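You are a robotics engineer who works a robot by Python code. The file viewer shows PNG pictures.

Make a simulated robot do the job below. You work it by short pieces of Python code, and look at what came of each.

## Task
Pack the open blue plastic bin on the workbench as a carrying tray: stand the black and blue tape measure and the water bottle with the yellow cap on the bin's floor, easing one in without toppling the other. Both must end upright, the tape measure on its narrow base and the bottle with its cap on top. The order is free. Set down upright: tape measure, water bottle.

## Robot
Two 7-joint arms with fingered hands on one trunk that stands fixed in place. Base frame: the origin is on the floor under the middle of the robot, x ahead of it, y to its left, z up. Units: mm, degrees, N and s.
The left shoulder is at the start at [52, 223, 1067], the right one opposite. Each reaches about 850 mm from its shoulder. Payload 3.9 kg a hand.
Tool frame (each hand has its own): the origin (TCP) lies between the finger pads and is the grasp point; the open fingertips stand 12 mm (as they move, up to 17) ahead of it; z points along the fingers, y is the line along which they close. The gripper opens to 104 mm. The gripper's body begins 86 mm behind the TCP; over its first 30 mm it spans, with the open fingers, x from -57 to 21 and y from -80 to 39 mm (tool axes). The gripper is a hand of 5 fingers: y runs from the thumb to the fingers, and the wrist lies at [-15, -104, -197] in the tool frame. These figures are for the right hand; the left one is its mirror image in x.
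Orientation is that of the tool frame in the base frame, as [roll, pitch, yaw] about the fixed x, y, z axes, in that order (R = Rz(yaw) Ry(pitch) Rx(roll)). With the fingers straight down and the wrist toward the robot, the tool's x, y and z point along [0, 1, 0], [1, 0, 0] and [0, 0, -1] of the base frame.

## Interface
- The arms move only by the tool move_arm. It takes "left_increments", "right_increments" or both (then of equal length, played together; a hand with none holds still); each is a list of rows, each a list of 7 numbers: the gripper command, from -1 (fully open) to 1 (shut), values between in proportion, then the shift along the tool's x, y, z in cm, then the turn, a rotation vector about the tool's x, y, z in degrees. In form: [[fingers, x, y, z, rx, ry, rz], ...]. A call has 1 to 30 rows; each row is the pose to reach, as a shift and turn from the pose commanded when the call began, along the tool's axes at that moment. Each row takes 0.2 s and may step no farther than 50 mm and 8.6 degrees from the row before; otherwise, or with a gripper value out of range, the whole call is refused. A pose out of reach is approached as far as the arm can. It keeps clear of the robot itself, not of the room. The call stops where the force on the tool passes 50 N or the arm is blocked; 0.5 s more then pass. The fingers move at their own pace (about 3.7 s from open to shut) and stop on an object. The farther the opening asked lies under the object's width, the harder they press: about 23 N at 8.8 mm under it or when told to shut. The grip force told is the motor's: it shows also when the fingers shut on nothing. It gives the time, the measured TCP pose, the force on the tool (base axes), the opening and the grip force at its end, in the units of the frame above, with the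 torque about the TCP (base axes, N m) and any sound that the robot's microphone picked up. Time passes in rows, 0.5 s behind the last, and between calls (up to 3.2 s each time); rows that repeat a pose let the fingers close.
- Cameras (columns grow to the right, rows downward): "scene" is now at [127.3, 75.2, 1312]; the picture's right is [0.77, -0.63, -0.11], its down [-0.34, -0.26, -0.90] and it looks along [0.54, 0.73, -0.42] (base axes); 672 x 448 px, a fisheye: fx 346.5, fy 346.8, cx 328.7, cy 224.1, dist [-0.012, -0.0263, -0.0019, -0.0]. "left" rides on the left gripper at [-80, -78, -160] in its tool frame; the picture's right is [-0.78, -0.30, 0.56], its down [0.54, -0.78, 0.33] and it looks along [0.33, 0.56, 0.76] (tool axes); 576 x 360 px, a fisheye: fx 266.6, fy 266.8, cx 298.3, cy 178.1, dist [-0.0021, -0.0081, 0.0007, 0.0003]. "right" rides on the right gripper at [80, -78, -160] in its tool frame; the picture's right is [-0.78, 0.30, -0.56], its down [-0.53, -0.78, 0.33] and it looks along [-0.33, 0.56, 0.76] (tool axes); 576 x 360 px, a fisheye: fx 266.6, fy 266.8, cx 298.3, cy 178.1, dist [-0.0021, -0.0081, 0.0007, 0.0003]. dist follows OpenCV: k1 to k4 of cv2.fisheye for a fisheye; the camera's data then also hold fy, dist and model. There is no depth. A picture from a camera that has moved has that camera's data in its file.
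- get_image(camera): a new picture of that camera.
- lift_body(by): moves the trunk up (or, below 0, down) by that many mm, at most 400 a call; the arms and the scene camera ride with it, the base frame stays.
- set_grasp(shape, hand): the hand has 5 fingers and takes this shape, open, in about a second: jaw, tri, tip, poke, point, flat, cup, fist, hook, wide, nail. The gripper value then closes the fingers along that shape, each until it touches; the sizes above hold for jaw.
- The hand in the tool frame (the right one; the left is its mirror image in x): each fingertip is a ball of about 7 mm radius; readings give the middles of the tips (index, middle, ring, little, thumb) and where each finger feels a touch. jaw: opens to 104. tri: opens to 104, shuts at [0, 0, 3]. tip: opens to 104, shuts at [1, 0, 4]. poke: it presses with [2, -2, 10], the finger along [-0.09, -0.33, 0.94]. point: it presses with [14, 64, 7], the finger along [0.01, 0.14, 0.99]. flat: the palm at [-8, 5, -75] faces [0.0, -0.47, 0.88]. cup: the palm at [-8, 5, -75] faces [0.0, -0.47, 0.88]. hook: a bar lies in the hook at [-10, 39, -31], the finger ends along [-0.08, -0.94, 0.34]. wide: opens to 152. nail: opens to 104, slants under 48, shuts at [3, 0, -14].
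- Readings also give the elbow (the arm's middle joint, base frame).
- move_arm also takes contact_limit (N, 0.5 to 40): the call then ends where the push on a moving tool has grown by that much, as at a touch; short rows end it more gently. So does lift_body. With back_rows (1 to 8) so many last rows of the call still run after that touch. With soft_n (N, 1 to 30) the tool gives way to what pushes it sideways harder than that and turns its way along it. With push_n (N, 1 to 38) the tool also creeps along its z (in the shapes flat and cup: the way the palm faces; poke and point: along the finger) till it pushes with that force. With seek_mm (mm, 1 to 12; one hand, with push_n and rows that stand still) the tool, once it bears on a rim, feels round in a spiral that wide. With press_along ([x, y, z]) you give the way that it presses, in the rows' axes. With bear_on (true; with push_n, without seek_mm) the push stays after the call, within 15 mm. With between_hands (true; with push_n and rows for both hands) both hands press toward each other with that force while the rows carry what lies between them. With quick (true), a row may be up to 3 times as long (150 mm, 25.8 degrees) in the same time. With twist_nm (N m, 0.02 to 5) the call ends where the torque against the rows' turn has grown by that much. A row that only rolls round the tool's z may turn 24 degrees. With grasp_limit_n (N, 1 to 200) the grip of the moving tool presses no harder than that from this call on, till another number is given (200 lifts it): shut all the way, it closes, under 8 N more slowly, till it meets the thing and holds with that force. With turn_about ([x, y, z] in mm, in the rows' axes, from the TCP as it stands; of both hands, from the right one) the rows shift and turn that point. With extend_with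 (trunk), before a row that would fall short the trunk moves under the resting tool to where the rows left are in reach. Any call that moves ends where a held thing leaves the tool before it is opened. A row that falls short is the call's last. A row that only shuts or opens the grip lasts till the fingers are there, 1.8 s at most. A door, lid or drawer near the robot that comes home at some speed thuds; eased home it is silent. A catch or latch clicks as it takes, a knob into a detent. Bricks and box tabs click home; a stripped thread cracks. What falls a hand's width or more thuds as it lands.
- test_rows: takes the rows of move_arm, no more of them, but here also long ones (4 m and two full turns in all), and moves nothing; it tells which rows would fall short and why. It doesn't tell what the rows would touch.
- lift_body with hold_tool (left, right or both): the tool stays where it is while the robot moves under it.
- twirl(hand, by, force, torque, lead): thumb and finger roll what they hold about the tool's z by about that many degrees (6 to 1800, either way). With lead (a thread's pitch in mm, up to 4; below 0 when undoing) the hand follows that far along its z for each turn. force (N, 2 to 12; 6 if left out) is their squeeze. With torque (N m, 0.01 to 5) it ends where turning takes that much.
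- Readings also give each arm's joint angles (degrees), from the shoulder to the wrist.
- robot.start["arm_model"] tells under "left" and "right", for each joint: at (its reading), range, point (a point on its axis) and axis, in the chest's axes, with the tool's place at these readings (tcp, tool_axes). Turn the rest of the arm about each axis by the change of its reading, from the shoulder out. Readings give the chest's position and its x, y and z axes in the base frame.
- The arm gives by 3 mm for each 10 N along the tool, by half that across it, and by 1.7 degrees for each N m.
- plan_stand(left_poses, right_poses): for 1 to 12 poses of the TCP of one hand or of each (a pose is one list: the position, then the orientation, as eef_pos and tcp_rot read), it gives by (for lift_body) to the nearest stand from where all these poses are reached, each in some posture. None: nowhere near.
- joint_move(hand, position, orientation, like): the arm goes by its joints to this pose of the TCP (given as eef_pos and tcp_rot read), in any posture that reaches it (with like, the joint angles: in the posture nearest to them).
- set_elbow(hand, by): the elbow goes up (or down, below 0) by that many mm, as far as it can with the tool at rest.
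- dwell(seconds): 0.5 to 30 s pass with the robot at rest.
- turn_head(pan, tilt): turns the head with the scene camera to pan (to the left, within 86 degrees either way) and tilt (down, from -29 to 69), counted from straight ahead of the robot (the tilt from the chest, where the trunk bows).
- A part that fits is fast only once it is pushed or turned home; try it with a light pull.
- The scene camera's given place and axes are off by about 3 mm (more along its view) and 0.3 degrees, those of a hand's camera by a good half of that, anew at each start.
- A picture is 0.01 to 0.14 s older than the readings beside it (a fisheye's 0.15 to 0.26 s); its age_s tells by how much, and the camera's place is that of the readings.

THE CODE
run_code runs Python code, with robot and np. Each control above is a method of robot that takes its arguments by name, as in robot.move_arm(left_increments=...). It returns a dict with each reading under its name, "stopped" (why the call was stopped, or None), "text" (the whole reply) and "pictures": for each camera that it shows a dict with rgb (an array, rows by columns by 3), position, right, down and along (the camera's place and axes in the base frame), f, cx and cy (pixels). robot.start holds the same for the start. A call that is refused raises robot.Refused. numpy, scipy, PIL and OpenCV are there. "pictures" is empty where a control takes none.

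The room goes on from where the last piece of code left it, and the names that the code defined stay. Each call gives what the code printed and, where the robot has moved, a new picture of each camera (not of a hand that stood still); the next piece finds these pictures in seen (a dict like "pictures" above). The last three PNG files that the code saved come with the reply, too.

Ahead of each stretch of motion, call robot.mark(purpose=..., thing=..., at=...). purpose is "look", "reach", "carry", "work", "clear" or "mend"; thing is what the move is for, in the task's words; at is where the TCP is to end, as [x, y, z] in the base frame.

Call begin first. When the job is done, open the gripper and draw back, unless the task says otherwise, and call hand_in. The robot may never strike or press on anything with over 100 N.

Request:
begin()

```text
The code runs in /workdir/runs/start0.
time: 0.0
left_eef_pos: [359.1, 418.7, 1179.2]
left_tcp_rot: [180.0, 0.1, 89.9]
left_ft_force: [-0.2, 0.0, 0.0]
left_wrist_torque: [-0.02, 0.02, 0.0]
left_width: 103.6
left_grasp_force: 0.0
left_shape: jaw
left_fingertips: [[-6.1, 58.1, 3.3], [10.6, 59.3, 4.4], [27.4, 59.8, -0.2], [43.4, 56.8, -19.7], [-0.3, -58.7, 2.1]]
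left_joint angles: [26.7, 112.6, 24.9, 102.7, 111.8, -89.8, 21.1]
left_elbow: [26.5, 523.2, 1199.4]
right_eef_pos: [363.6, 68.1, 1211.9]
right_tcp_rot: [-179.8, 0.1, 90.1]
right_ft_force: [-0.1, -0.2, 0.7]
right_wrist_torque: [-0.01, 0.03, -0.04]
right_width: 103.7
right_grasp_force: 0.1
right_shape: jaw
right_fingertips: [[5.0, 58.1, 3.0], [-11.1, 58.8, 4.1], [-28.2, 58.8, -0.2], [-43.0, 57.1, -19.2], [0.1, -58.9, 2.2]]
right_joint angles: [140.7, 4.1, -69.3, 87.1, -85.3, 111.2, -95.1]
right_elbow: [288.6, -228.3, 1293.9]
trunk travel left (down, up): [-190.0, 201.0]
chest position: [11.5, 3.0, 1072.5]
chest axes: [[0.9894, -0.0005, -0.1453], [0.0002, 1.0, -0.0022], [0.1453, 0.0022, 0.9894]]
head pan, tilt: [50.9, 19.4]
at 0 s; pictures: scene, right, left
```

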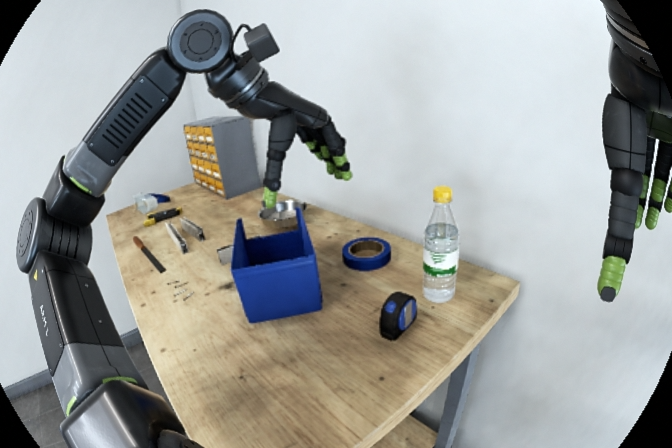

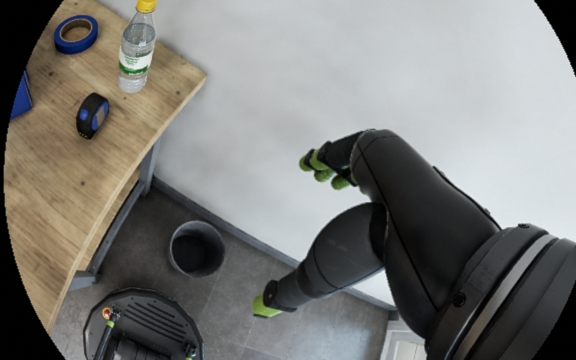

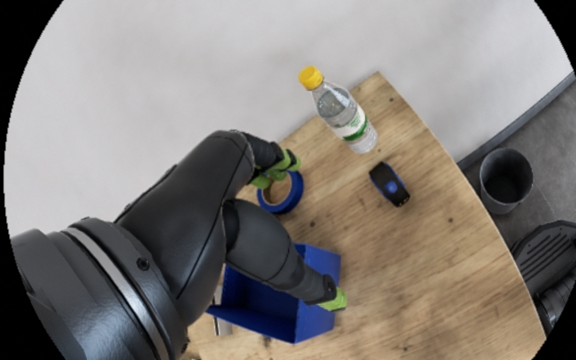

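```python
import cv2, json
from PIL import Image
S=robot.start
print(S.keys())
for k,p in S['pictures'].items():
    print(k,{a:(b if a!='rgb' else b.shape) for a,b in p.items()})
    Image.fromarray(p['rgb']).resize((p['rgb'].shape[1]*2,p['rgb'].shape[0]*2),Image.LANCZOS).save(f'{k}0.png')
print(json.dumps(S['arm_model'],default=lambda x: x.tolist()))
```

```text
dict_keys(['stopped', 'text', 'time', 'left_eef_pos', 'left_tcp_rot', 'left_ft_force', 'left_wrist_torque', 'left_width', 'left_grasp_force', 'left_shape', 'left_fingertips', 'left_joint angles', 'left_elbow', 'right_eef_pos', 'right_tcp_rot', 'right_ft_force', 'right_wrist_torque', 'right_width', 'right_grasp_force', 'right_shape', 'right_fingertips', 'right_joint angles', 'right_elbow', 'trunk travel left (down, up)', 'chest position', 'chest axes', 'head pan, tilt', 'pictures', 'arm_model'])
scene {'position': array([ 127.3,   75.2, 1312. ]), 'right': array([ 0.7671, -0.6318, -0.1113]), 'down': array([-0.3448, -0.2598, -0.902 ]), 'along': array([ 0.5409,  0.7304, -0.4171]), 'f': 346.5, 'cx': 328.7, 'cy': 224.1, 'fy': 346.8, 'dist': array([-0.012 , -0.0263, -0.0019, -0.    ]), 'model': 'fisheye', 'age_s': 0.222, 'rgb': (448, 672, 3)}
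right {'position': array([ 286.7,  148.4, 1373.8]), 'right': array([ 0.2946, -0.776 ,  0.5577]), 'down': array([-0.7771, -0.5342, -0.3327]), 'along': array([ 0.5561, -0.3354, -0.7604]), 'f': 266.6, 'cx': 298.3, 'cy': 178.1, 'fy': 266.8, 'dist': array([-0.0021, -0.0081,  0.0007,  0.0003]), 'model': 'fisheye', 'age_s': 0.173, 'rgb': (360, 576, 3)}
left {'position': array([ 281.2,  339. , 1339.4]), 'right': array([-0.296 , -0.7772, -0.5552]), 'down': array([-0.7771,  0.5339, -0.3332]), 'along': array([ 0.5554,  0.3329, -0.7621]), 'f': 266.6, 'cx': 298.3, 'cy': 178.1, 'fy': 266.8, 'dist': array([-0.0021, -0.0081,  0.0007,  0.0003]), 'model': 'fisheye', 'age_s': 0.202, 'rgb': (360, 576, 3)}
{"left": {"at": [26.66, 112.6, 24.94, 102.7, 111.82, -89.81, 21.14], "range": [[-66.0, 170.0], [-23.0, 147.0], [-147.0, 147.0], [2.0, 144.0], [-164.0, 164.0], [-115.0, 115.0], [-172.0, 172.0]], "point": [[39.5, 151.2, 0.9], [39.5, 220.7, 1.1], [22.5, 311.3, 35.0], [-4.5, 519.6, 129.3], [58.6, 501.8, 203.3], [193.9, 427.3, 339.0], [233.0, 427.4, 300.4]], "axis": [[0.0003, -1.0, -0.0022], [0.8935, -0.0007, 0.449], [0.1729, -0.9224, -0.3455], [0.7525, 0.35, -0.5578], [-0.6579, 0.3624, -0.6602], [-0.2528, -0.932, -0.2596], [-0.7115, -0.0027, 0.7027]], "slides": [false, false, false, false, false, false, false], "tcp": [325.9, 412.9, 159.0], "tool_axes": [[-0.0006, 1.0, 0.0033], [0.9894, 0.0001, 0.1454], [0.1454, 0.0033, -0.9894]]}, "right": {"at": [140.7, 4.14, -69.25, 87.12, -85.31, 111.25, -95.09], "range": [[-66.0, 170.0], [-23.0, 147.0], [-147.0, 147.0], [2.0, 144.0], [-164.0, 164.0], [-115.0, 115.0], [-172.0, 172.0]], "point": [[39.6, -155.9, 0.2], [39.6, -225.4, 0.1], [101.7, -232.7, 75.9], [241.8, -230.9, 258.5], [235.4, -143.6, 304.3], [194.2, 47.1, 369.5], [233.3, 47.2, 330.8]], "axis":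 [[0.0003, -1.0, -0.0022], [0.7741, 0.0017, -0.6331], [0.6315, -0.0736, 0.7719], [-0.7399, -0.3549, 0.5715], [-0.1999, 0.9272, 0.3169], [-0.7006, 0.0909, -0.7077], [0.7108, 0.0028, -0.7034]], "slides": [false, false, false, false, false, false, false], "tcp": [326.1, 62.7, 189.5], "tool_axes": [[-0.0004, 1.0, 0.0035], [0.9895, -0.0001, 0.1444], [0.1444, 0.0035, -0.9895]]}}
at 0 s; pictures: scene0.png, right0.png, left0.png
```

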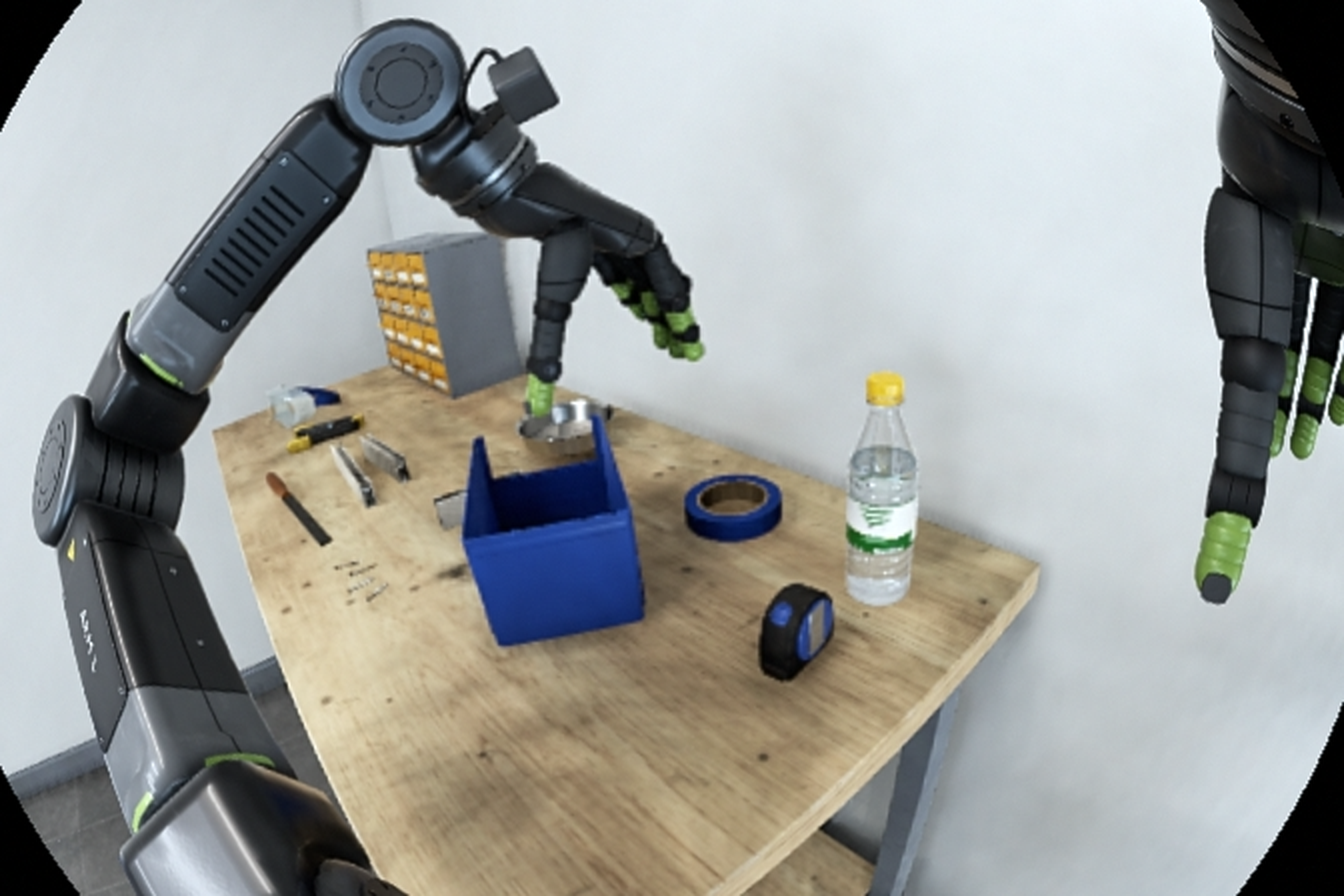

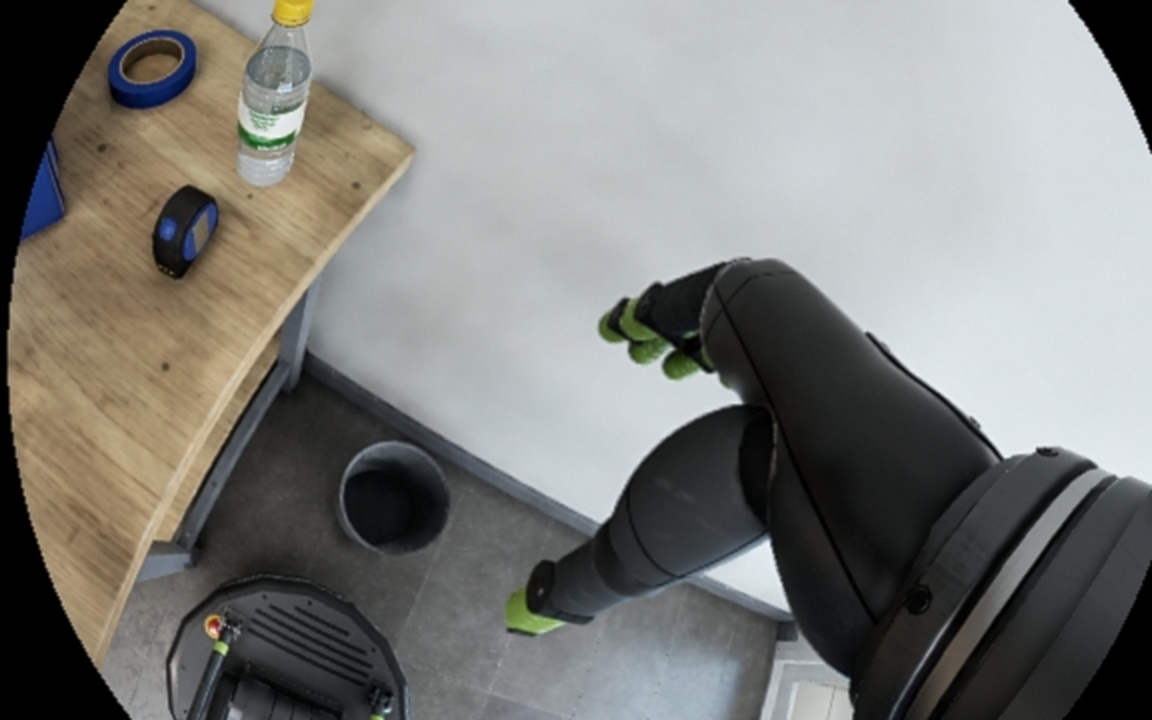

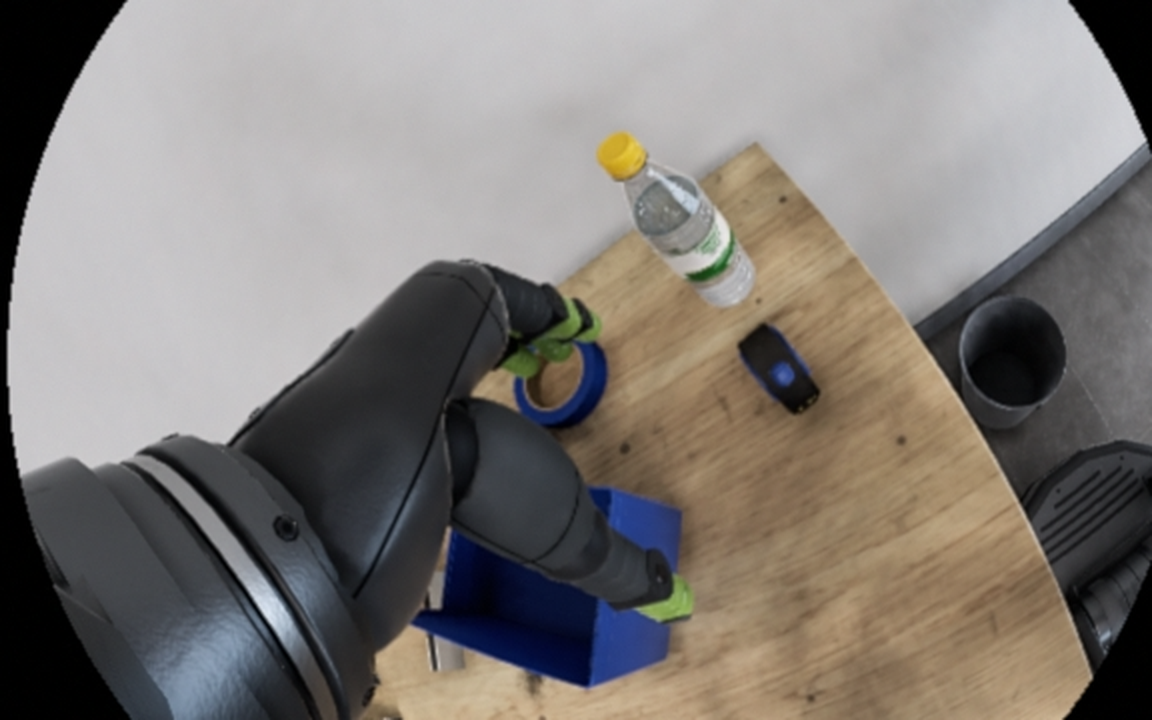

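```python
from scipy.spatial.transform import Rotation as Rot
from scipy.optimize import least_squares
from PIL import ImageDraw
np.set_printoptions(precision=1,suppress=True)
def camR(p):
    M=np.array([p['right'],p['down'],p['along']]).T
    u,s,vt=np.linalg.svd(M); return u@vt
def ray(p,uv):
    x=(uv[0]-p['cx'])/p['f']; y=(uv[1]-p['cy'])/p['fy']
    td=np.hypot(x,y); k=p['dist']; t=td
    for i in range(30):
        t=td/(1+k[0]*t**2+k[1]*t**4+k[2]*t**6+k[3]*t**8)
    d=np.array([x/td*np.sin(t),y/td*np.sin(t),np.cos(t)])
    return np.array(p['position'],float),camR(p)@d
def proj(p,P):
    P=np.atleast_2d(np.array(P,float))
    c=(P-p['position'])@camR(p)
    r=np.hypot(c[:,0],c[:,1])+1e-9; t=np.arctan2(r,c[:,2]);k=p['dist']
    td=t*(1+k[0]*t**2+k[1]*t**4+k[2]*t**6+k[3]*t**8)
    return np.c_[p['cx']+p['f']*td*c[:,0]/r,p['cy']+p['fy']*td*c[:,1]/r]
def onz(p,uv,z):
    o,d=ray(p,uv); return o+d*(z-o[2])/d[2]
def tri(*obs):
    A=np.zeros((3,3));b=np.zeros(3)
    for p,uv in obs:
        o,d=ray(p,uv);M=np.eye(3)-np.outer(d,d);A+=M;b+=M@o
    X=np.linalg.solve(A,b)
    return X,[ (proj(p,X)[0]-uv).round(1).tolist() for p,uv in obs]
def avg(cam,n=6):
    ps=[]
    for i in range(n):
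        r=robot.get_image(camera=cam); ps.append(r['pictures'][cam])
    p=dict(ps[-1]); p['rgb']=np.mean([q['rgb'] for q in ps],0).round().astype(np.uint8); return p
def crop(p,box,s,name,pts=None,lines=None,gamma=1.0,grid=10):
    x0,y0,x1,y1=box
    a=(255*(p['rgb']/255.)**gamma).astype(np.uint8)
    im=Image.fromarray(a).crop(box).resize(((x1-x0)*s,(y1-y0)*s),Image.BICUBIC)
    d=ImageDraw.Draw(im)
    f=lambda u,v:((u-x0+.5)*s,(v-y0+.5)*s)
    if grid:
        for u in range((x0//grid+1)*grid,x1,grid):
            X=f(u,0)[0]; d.line([X,0,X,8],fill='red'); d.text((X-8,9),str(u),fill='red')
        for v in range((y0//grid+1)*grid,y1,grid):
            Y=f(0,v)[1]; d.line([0,Y,8,Y],fill='red'); d.text((10,Y-5),str(v),fill='red')
        for u in range((x0//grid+1)*grid,x1,grid):
            for v in range((y0//grid+1)*grid,y1,grid):
                X,Y=f(u,v); d.ellipse([X-1,Y-1,X+1,Y+1],fill='red')
    if pts is not None:
        for u,v in proj(p,pts):
            X,Y=f(u,v); d.ellipse([X-3,Y-3,X+3,Y+3],outline='yellow')
    if lines is not None:
        for L in lines:
            L=np.array(L,float)
            Q=np.concatenate([np.linspace(L[i],L[i+1],8) for i in range(len(L)-1)])
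            d.line([f(u,v) for u,v in proj(p,Q)],fill=(255,0,255),width=1)
    if name: im.save(name)
    return im
P0={c:avg(c) for c in ['scene','left','right']}
crop(P0['scene'],(210,195,340,335),8,'a.png',gamma=0.6)
crop(P0['left'],(195,225,360,355),7,'b.png',gamma=0.6)
crop(P0['scene'],(360,175,530,350),6,'c.png',gamma=0.8)
```

```text
at 0 s; pictures: a.png, b.png, c.png
```

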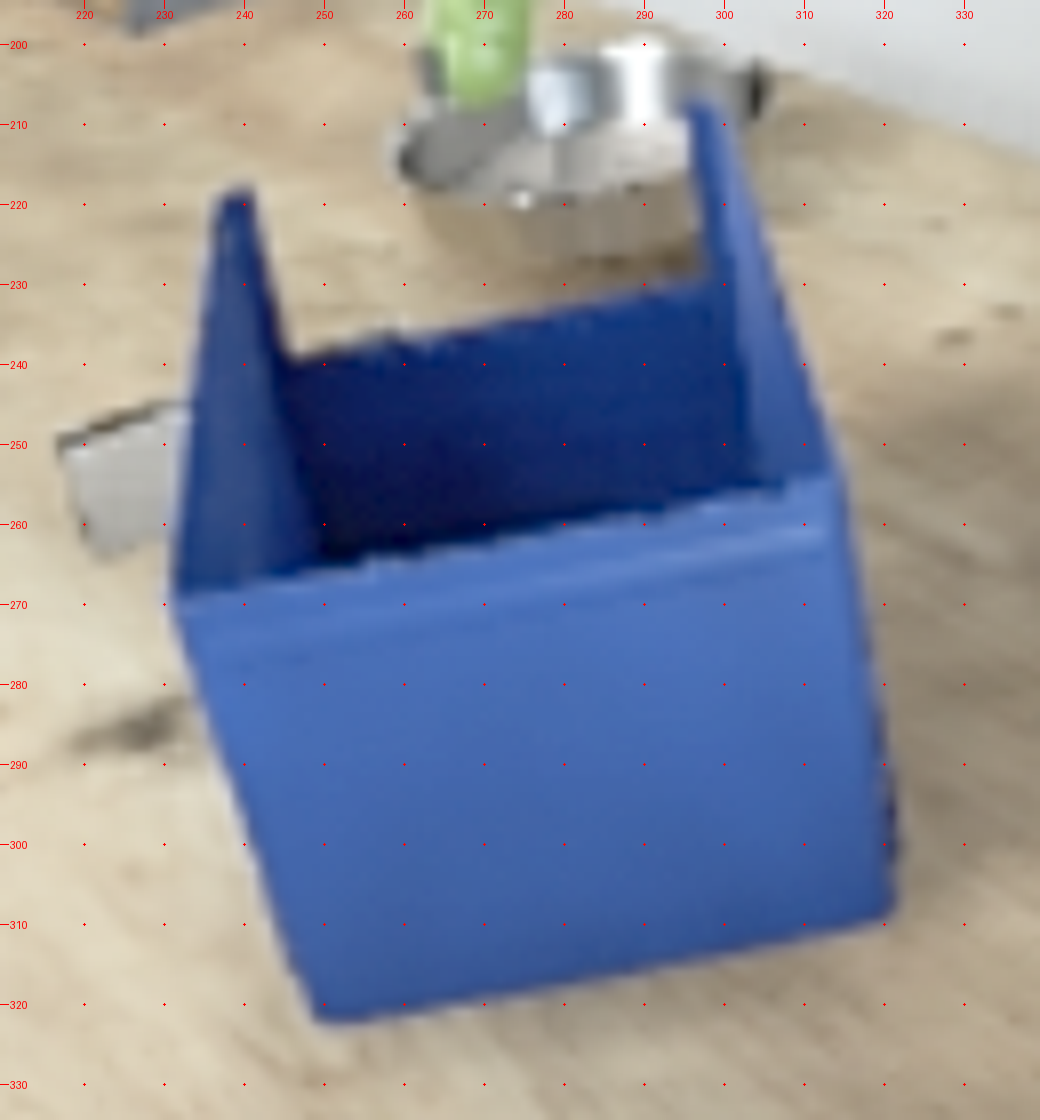

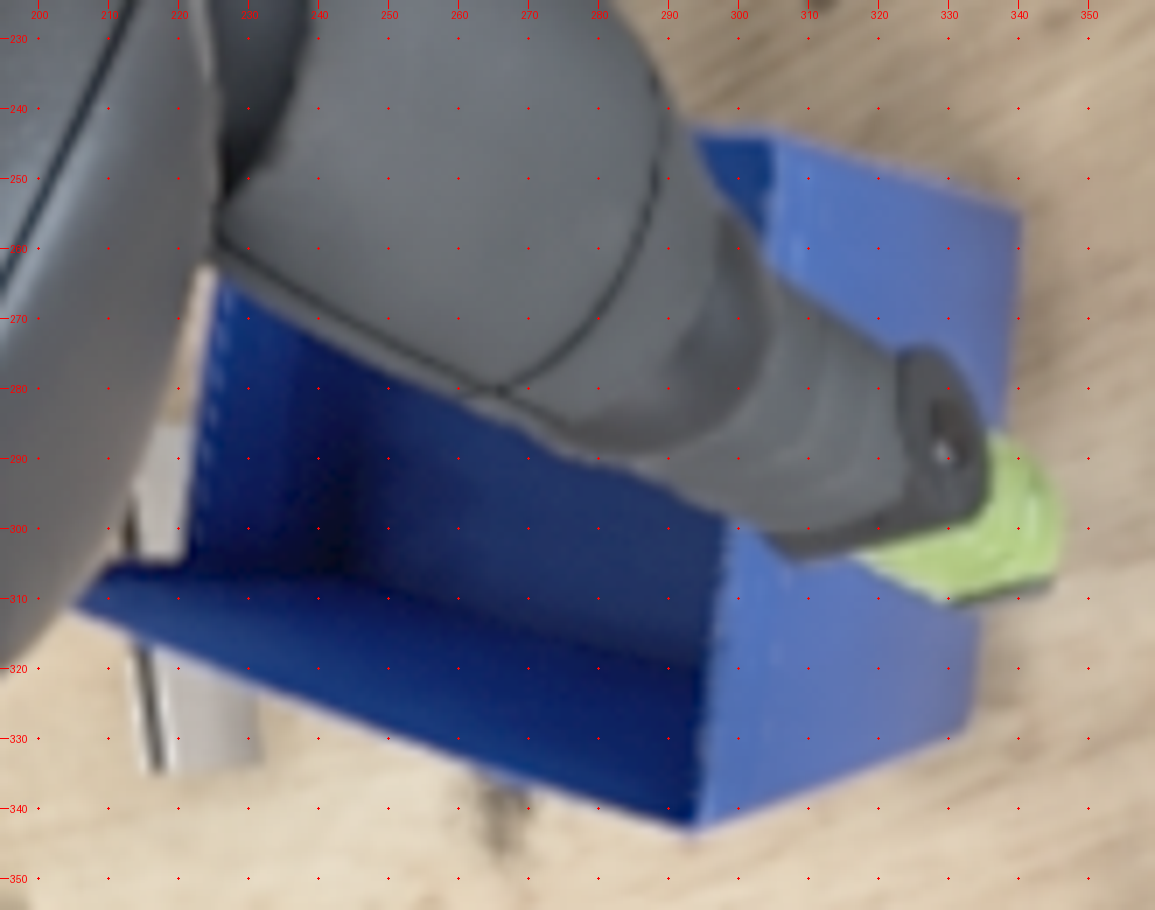

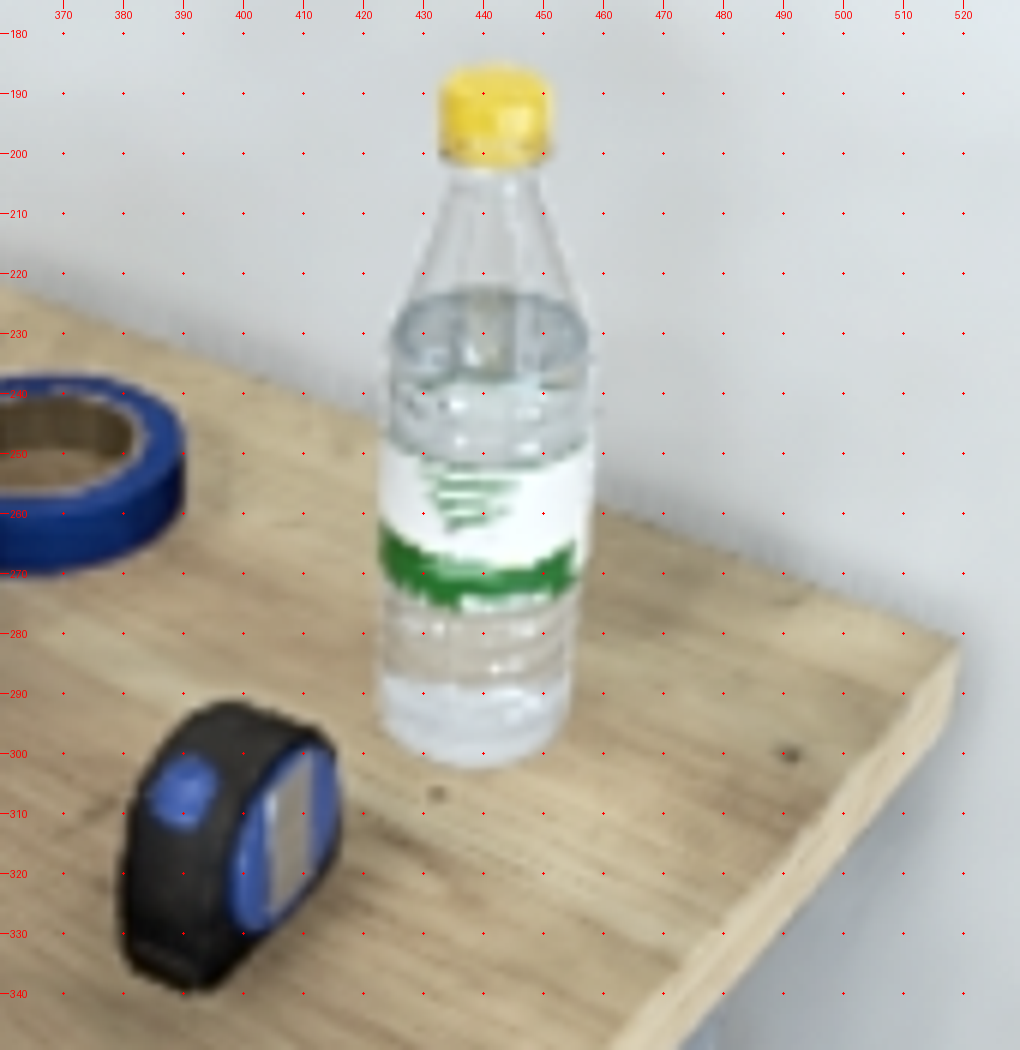

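```python
crop(P0['left'],(290,55,470,230),6,'a.png',gamma=0.7)
crop(P0['right'],(0,0,220,195),5,'b.png',gamma=0.7)
crop(P0['scene'],(220,275,440,400),5,'c.png',gamma=0.8)
```

```text
at 0 s; pictures: a.png, b.png, c.png
```

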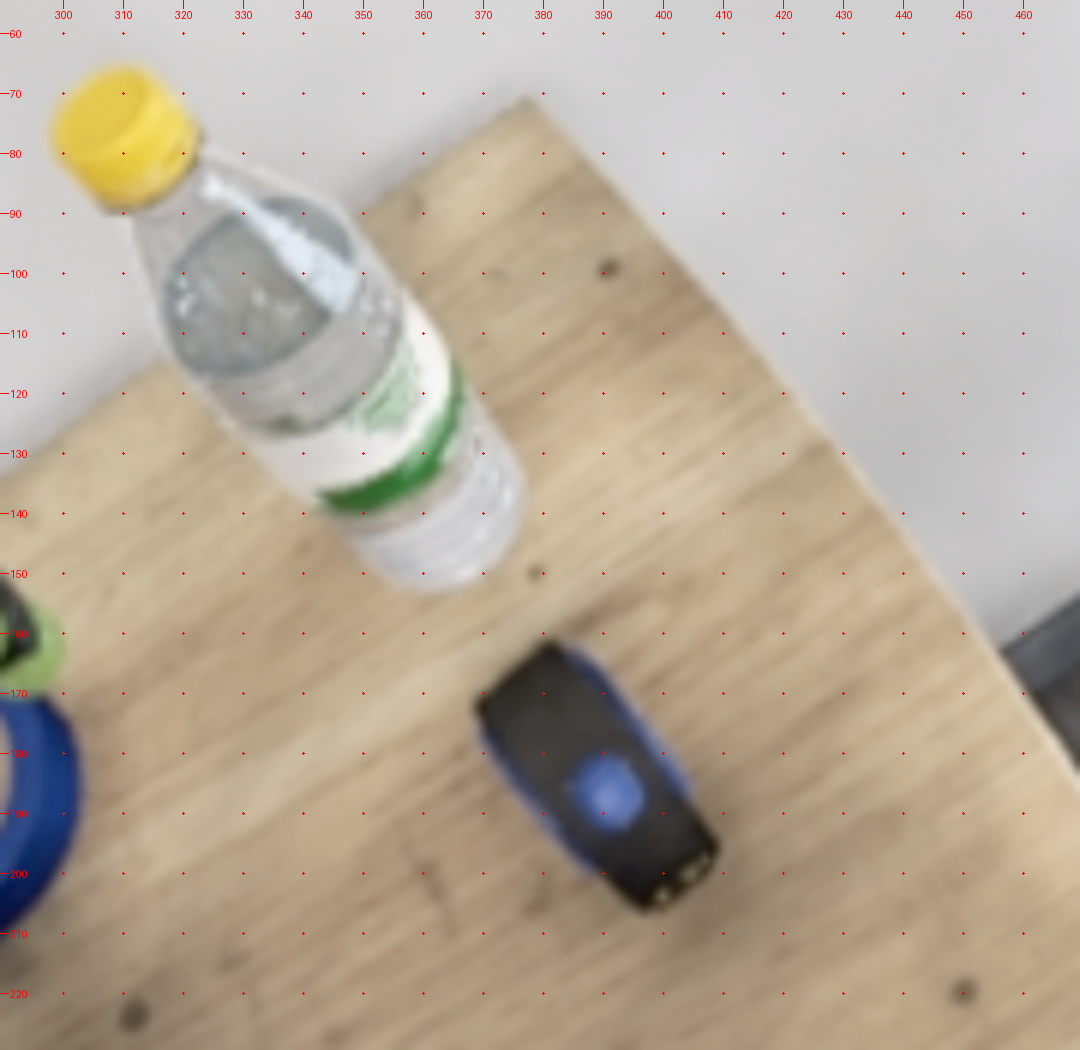

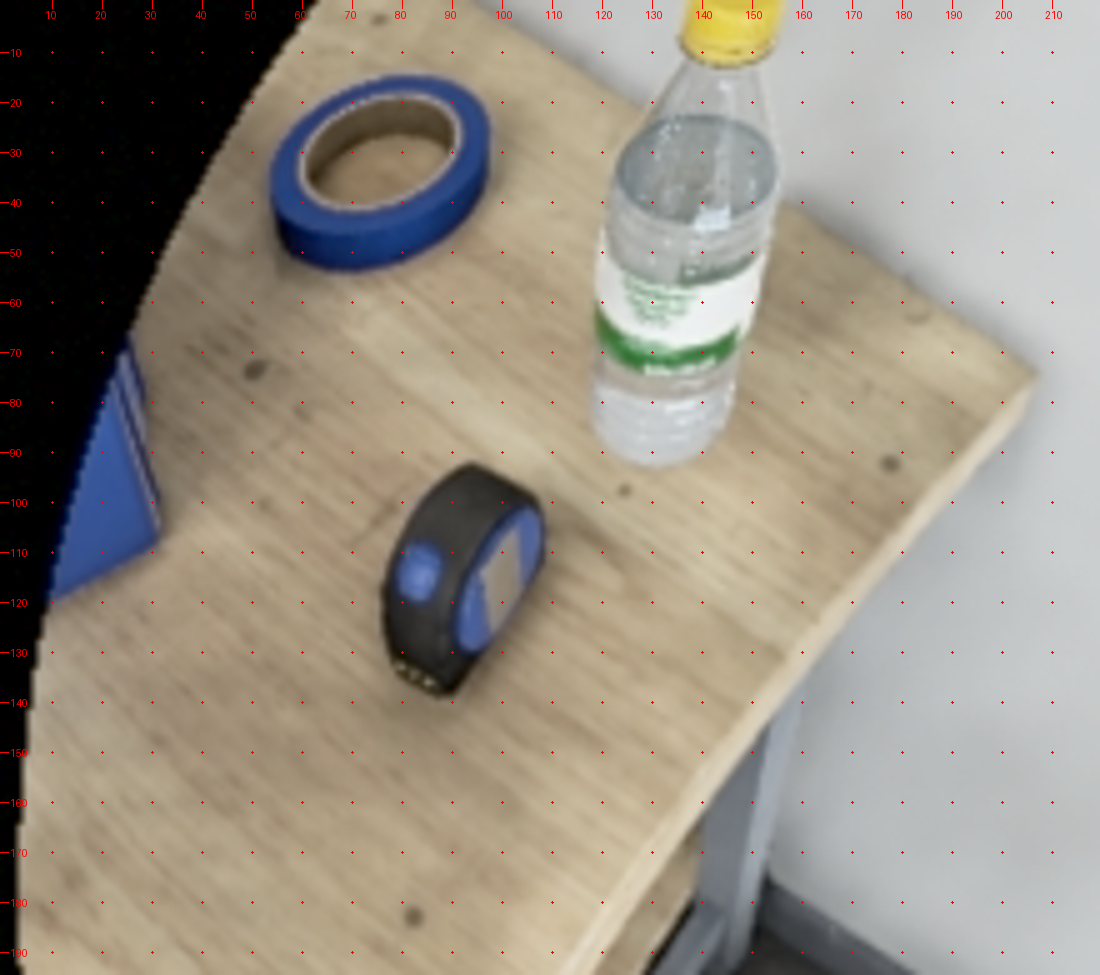

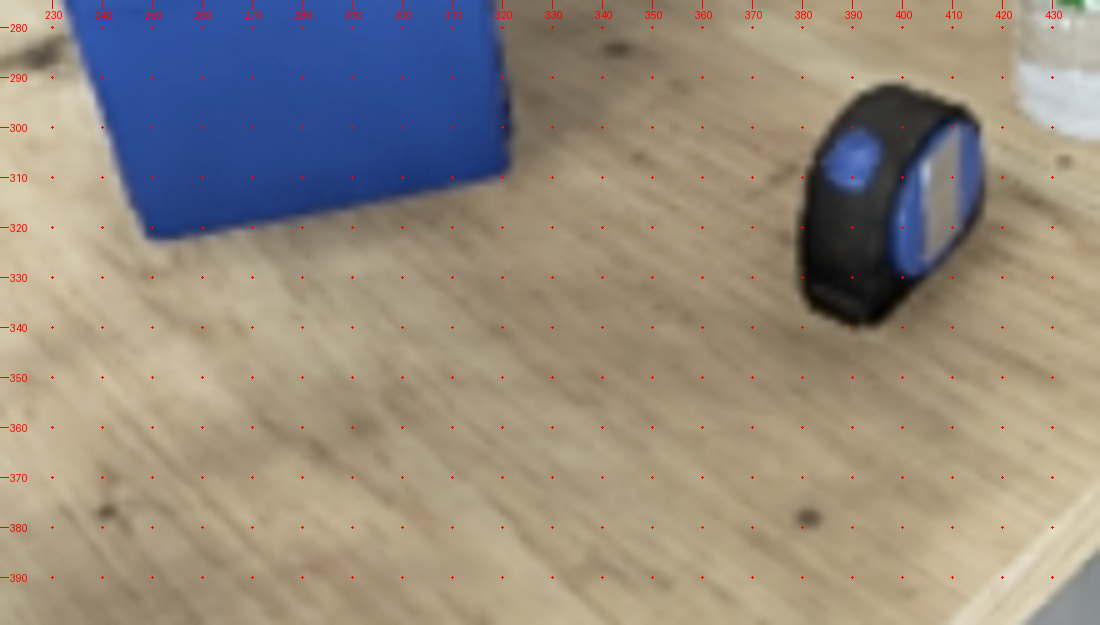

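```python
s,l,r=P0['scene'],P0['left'],P0['right']
K={
'k1':[(s,(491.2,300.2)),(l,(390.8,99.2)),(r,(177.6,92.2))],
'k2':[(s,(432.3,306.8)),(l,(378.8,149.8)),(r,(124.6,97.6))],
'k3':[(s,(381.2,378.1)),(l,(450,219.8)),(r,(82.3,182.8))],
'k4':[(s,(342.8,284.2)),(l,(311.8,223.8)),(r,(50.5,73.6))],
'k5':[(s,(241,376.8)),(l,(405,348.5))],
'corner':[(s,(519.5,281.5)),(l,(377.7,70.3)),(r,(207.3,74.5))],
'binBR':[(s,(321.5,309)),(l,(340.3,255)),(r,(31.5,107.5))],
'binBL':[(s,(249,322.5)),(l,(333,329))],
'binTL':[(s,(230.8,269.5)),(l,(294,343.5))],
'binTR':[(s,(314.8,254.3)),(l,(305.5,243.5))],
'binFL':[(s,(237,218)),(l,(204.5,311))],
'binlipL':[(s,(246,239.5)),(l,(221,305))],
'button':[(s,(390,306.5)),(l,(390.7,186.5)),(r,(83.3,114))],
'captop':[(s,(442,188.5)),(l,(307,73.5))],
'capmid':[(s,(442,194)),(l,(310.5,77.5))],
}
X={}
for k,v in K.items():
    X[k],e=tri(*v);print(k,X[k],e)
```

```text
k1 [633.8 275.3 902.5] [[0.4, -0.4], [-0.9, -0.5], [-0.6, 1.2]]
k2 [547.9 355.3 903.9] [[0.7, -0.6], [-0.8, -0.1], [-0.4, 1.3]]
k3 [364.6 312.  901.7] [[0.3, -0.6], [-0.4, 0.4], [0.3, 0.7]]
k4 [489.  538.3 905.5] [[0.6, -0.8], [-0.9, 0.4], [-0.0, 1.4]]
k5 [208.  464.1 900.5] [[0.8, 0.0], [-0.2, 0.8]]
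corner [725.5 253.2 902.2] [[0.4, -0.2], [-0.8, -0.7], [-0.8, 1.1]]
binBR [407.3 507.3 906. ] [[0.3, -0.9], [-1.1, -0.1], [0.1, 1.8]]
binBL [285.1 570.1 905.9] [[1.2, 0.0], [-0.3, 1.2]]
binTL [ 281.3  571.8 1025. ] [[1.0, 0.1], [-0.3, 1.1]]
binTR [ 408.5  502.  1025.6] [[0.9, -0.2], [-0.1, 1.1]]
binFL [ 372.8  726.  1044.8] [[1.0, 0.1], [-0.4, 1.1]]
binlipL [394.5 759.9 973.1] [[0.7, 0.0], [-0.2, 0.7]]
button [444.1 367.  964.5] [[0.5, -0.8], [-0.7, 0.4], [0.1, 1.2]]
captop [ 579.8  368.1 1118.3] [[-0.2, 0.2], [-0.1, -0.3]]
capmid [ 580.3  368.3 1108.6] [[-0.2, 0.2], [-0.1, -0.3]]
at 0 s; pictures: none, as the robot has not moved
```

```python
def corr(p,c):
    q=dict(p);R=camR(p)
    q['position']=np.array(p['position'])+R@c[:3]
    R2=R@Rot.from_rotvec(np.radians(c[3:])).as_matrix()
    q['right'],q['down'],q['along']=R2.T
    return q
names=['k1','k2','k3','k4','k5','corner','button','capmid','binTL','binTR','binBL']
flat=['k1','k2','k3','k4','k5','corner']
idx={id(s):0,id(l):1,id(r):2}
def res(x):
    cs=x[:18].reshape(3,6); z=x[18]; Ps=x[19:].reshape(-1,3)
    cams=[corr(p,c) for p,c in zip((s,l,r),cs)]
    o=[]
    for n,P in zip(names,Ps):
        for p,uv in K[n]: o+=list((proj(cams[idx[id(p)]],P)[0]-uv)/(0.25 if n[0]=='k' else 0.5))
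        if n in flat:o.append((P[2]-z)/0.2)
    o+=list(cs[0]/[2,2,3,.2,.2,.2])+list(cs[1]/[1.2,1.2,2,.12,.12,.12])+list(cs[2]/[1.2,1.2,2,.12,.12,.12])
    return np.array(o)
x0=np.r_[np.zeros(18),902,np.concatenate([X[n] for n in names])]
o=least_squares(res,x0);C=o.x[:18].reshape(3,6)
print(np.round(C,2).tolist(),o.x[18],o.cost, np.sqrt(np.linalg.inv(o.jac.T@o.jac)[18,18]))
for n,P in zip(names,o.x[19:].reshape(-1,3)):print(n,P)
CC=dict(zip(['scene','left','right'],C))
s2,l2,r2=[corr(p,c) for p,c in zip((s,l,r),C)]
for z in (1023,):
  for nm,p,uv in [('FL s',s2,(237,218)),('FL s2',s2,(241,217.5)),('FL l',l2,(204.5,311)),('FR s',s2,(299,207.5)),('FR s',s2,(295,207.5))]:print(nm,onz(p,uv,z))
print(tri((s2,(237,218)),(l2,(204.5,311))),tri((s2,(246,239.5)),(l2,(221,305))))
```

```text
[[0.48, -0.46, -0.17, -0.05, 0.19, 0.03], [-1.02, -0.22, -2.63, 0.03, -0.1, -0.07], [-0.66, 0.74, 3.24, -0.11, 0.01, -0.07]] 900.3173033093951 7.034539163168928 4.314077575242311
k1 [636.  274.1 900.3]
k2 [550.6 355.  900.3]
k3 [365.4 310.8 900.3]
k4 [492.3 540.5 900.3]
k5 [208.5 464.  900.3]
corner [727.9 251.9 900.3]
button [445.7 366.4 962.1]
capmid [ 586.4  369.3 1106.4]
binTL [ 282.1  573.1 1024.3]
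binTR [ 411.4  504.4 1022.9]
binBL [286.1 571.3 904.4]
FL s [ 393.6  778.8 1023. ]
FL s2 [ 401.3  772.8 1023. ]
FL l [ 381.3  756.8 1023. ]
FR s [ 518.9  704.5 1023. ]
FR s [ 513.2  712.7 1023. ]
(array([ 375.2,  730.5, 1043. ]), [[-0.1, -0.0], [0.0, -0.1]]) (array([397.3, 765.1, 970.2]), [[-0.3, -0.0], [0.1, -0.3]])
at 0 s; pictures: none, as the robot has not moved
```

```python
def tmask(p,box):
    x0,y0,x1,y1=box
    a=cv2.resize(p['rgb'][y0:y1,x0:x1],None,fx=6,fy=6,interpolation=cv2.INTER_CUBIC).astype(int)
    m=((a[...,0]<85)|(a[...,2]>a[...,0]+8)).astype(np.uint8)
    cs,_=cv2.findContours(m,cv2.RETR_EXTERNAL,cv2.CHAIN_APPROX_NONE)
    c=max(cs,key=cv2.contourArea)[:,0]
    return (c+.5)/6-.5+[x0,y0]
TS=[tmask(s,(372,285,421,345)),tmask(l,(362,156,415,212)),tmask(r,(70,87,114,144))]
ang=np.linspace(0,2*np.pi,36,endpoint=False);D=np.c_[np.cos(ang),np.sin(ang)]
ZT=901
def tape_pts(x):
    cx,cy,a,R,t,nose,h,zc=x
    a=np.radians(a);u=np.array([np.cos(a),np.sin(a),0]);v=np.array([-u[1],u[0],0])
    prof=[(R*np.cos(b),zc+R*np.sin(b)) for b in ang]+[(-nose,0),(-nose,h),(R*.6,0)]
    return np.array([[cx,cy,ZT]+u*q[0]+v*sg*t/2+[0,0,q[1]] for sg in (-1,1) for q in prof])
def rs(x):
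    P=tape_pts(x)
    return np.concatenate([(proj(p,P)@D.T).max(0)-(c@D.T).max(0) for p,c in zip((s2,l2,r2),TS)])
o=least_squares(rs,[465,372,12,35,34,35,15,35]);print(o.x,np.std(o.fun));TP=o.x
ims=[crop(p,b,8,None,pts=tape_pts(TP),gamma=.6,grid=0) for p,b in zip((s2,l2,r2),[(368,285,428,345),(358,154,418,214),(62,86,122,146)])]
Image.fromarray(np.hstack([np.array(i) for i in ims])).save('a.png')
# bottle
B=np.array([585.,369.])
def ring(c,r,z): return [[c[0]+r*np.cos(b),c[1]+r*np.sin(b),z] for b in np.linspace(0,2*np.pi,19)]
BL=[ring(B,15.5,1116),ring(B,15.5,1097),ring(B,30,1045),ring(B,31,1010),ring(B,30,ZT+4)]
ims=[crop(p,b,4,None,lines=BL,gamma=1,grid=0) for p,b in zip((s2,l2,r2),[(390,180,490,310),(290,45,390,175),(90,0,190,130)])]
Image.fromarray(np.hstack([np.array(i) for i in ims])).save('b.png')
crop(s,(160,0,370,220),5,'c.png',gamma=.6)
```

```text
[468.6 368.9   6.7  35.8  31.4  34.2  15.   28. ] 0.7402033207405707
at 0 s; pictures: a.png, b.png, c.png
```

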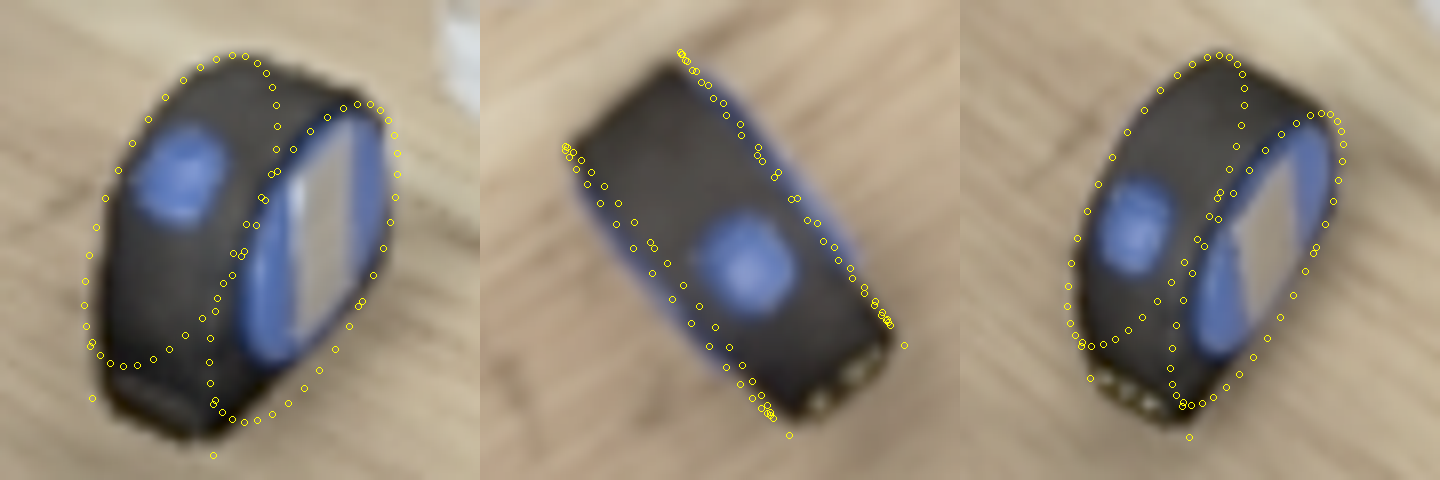

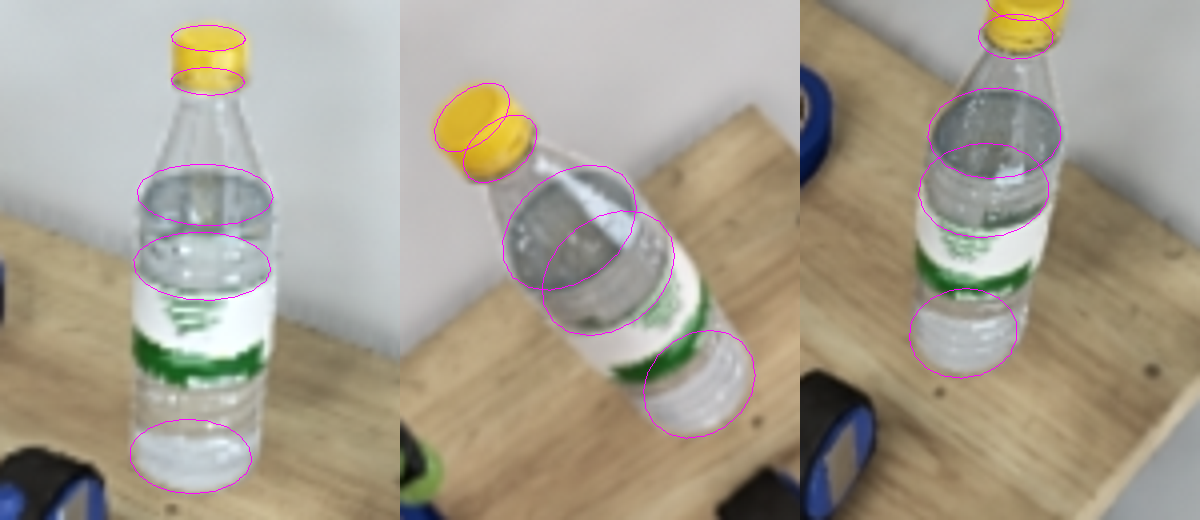

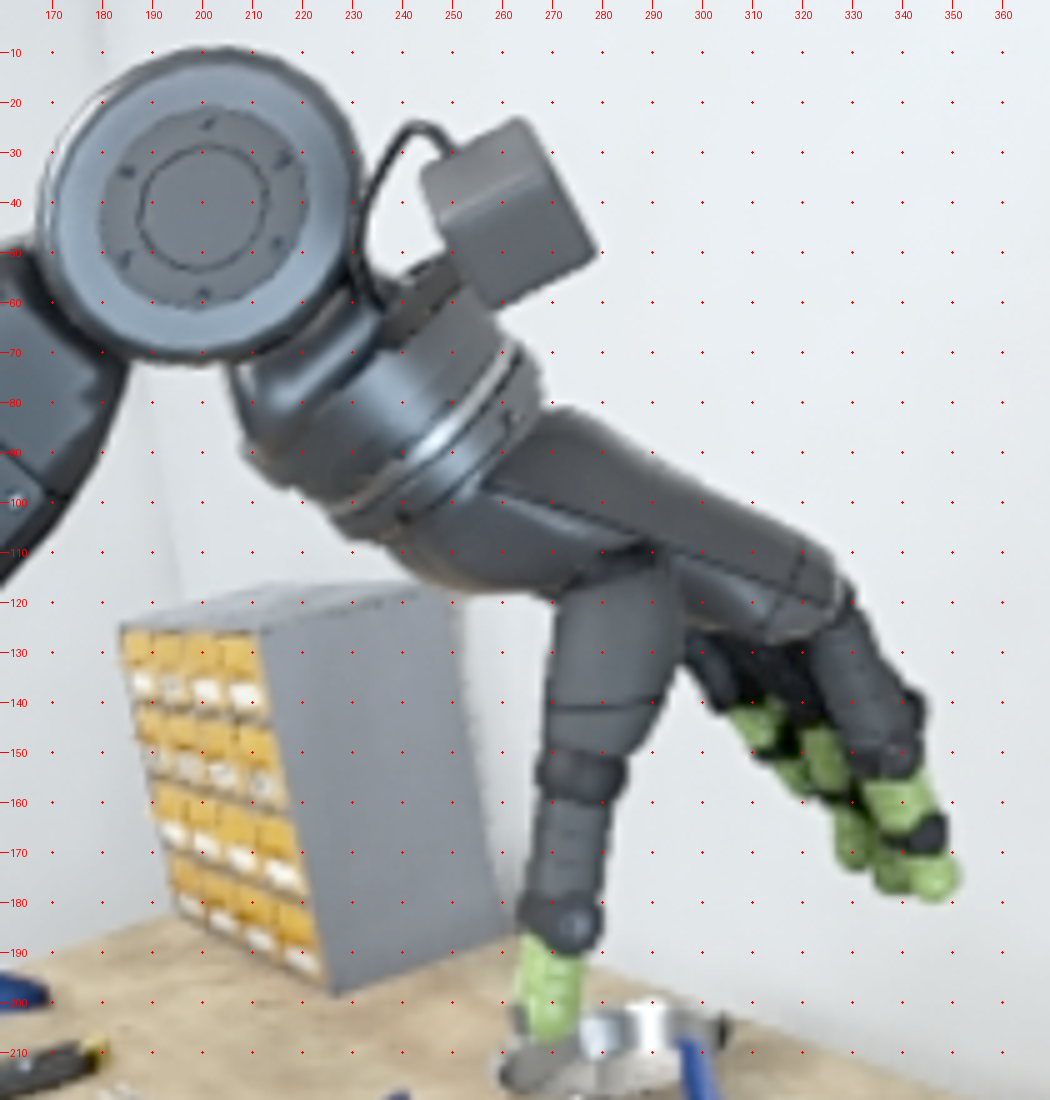

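```python
from scipy.spatial.transform import Slerp
def RPY(a): return Rot.from_euler('xyz',a,degrees=True)
def down(yaw): return RPY([180,0,yaw])
def G(w): return float(np.clip(1-2*w/104,-1,1))
cur=dict(p=np.array(S['left_eef_pos'],float),R=RPY(S['left_tcp_rot']))
def rows_of(poses,p0=None,R0=None):
    p0=cur['p'] if p0 is None else p0; R0=cur['R'] if R0 is None else R0
    return [[float(g)]+(R0.inv().apply(np.array(p)-p0)/10).tolist()+np.degrees((R0.inv()*R).as_rotvec()).tolist() for p,R,g in poses]
O=np.array([282,573.]);U=np.array([.881,-.473]);V=np.array([.473,.881])
def binp(u,v,z): return np.r_[O+U*u+V*v,z]
key=[([466,369,1010],187),([466,369,938],187),([466,369,1090],187),(binp(84,145,1090),152),(binp(84,145,940),152),(binp(84,145,1100),152),
([585,369,1170],115),([585,369,1108],115),([585,369,1260],115),(binp(73,62,1260),140),(binp(73,62,1110),140)]
t=robot.test_rows(left_increments=rows_of([(p,down(y),-1) for p,y in key]));print(t['text'])
t=robot.plan_stand(left_poses=[list(map(float,p))+[180,0,y] for p,y in key]);print(t['text'])
def binlines(W=146,L=231,H=1024,z0=901):
    c=[(0,0),(W,0),(W,L),(0,L),(0,0)]
    return [[binp(u,v,H) for u,v in c],[binp(u,v,z0) for u,v in c]]+[[binp(u,v,z0),binp(u,v,H)] for u,v in c[:4]]+[[binp(4,224,970),binp(W-4,224,970)],[binp(5,224,904),binp(W-5,224,904)]]
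crop(s2,(210,195,340,335),6,'a.png',gamma=0.5,lines=binlines(),grid=0)
crop(l2,(195,225,360,355),6,'b.png',gamma=0.4,lines=binlines(),grid=0)
```

```text
every row is in reach
left fingertips at the last pose, as now bent (base frame): [[416.0, 632.0, 1109.0], [404.0, 644.0, 1108.0], [391.0, 655.0, 1112.0], [378.0, 663.0, 1131.0], [336.0, 546.0, 1110.0]]
by: 200.0
at 0 s; pictures: scene, a.png, b.png
```

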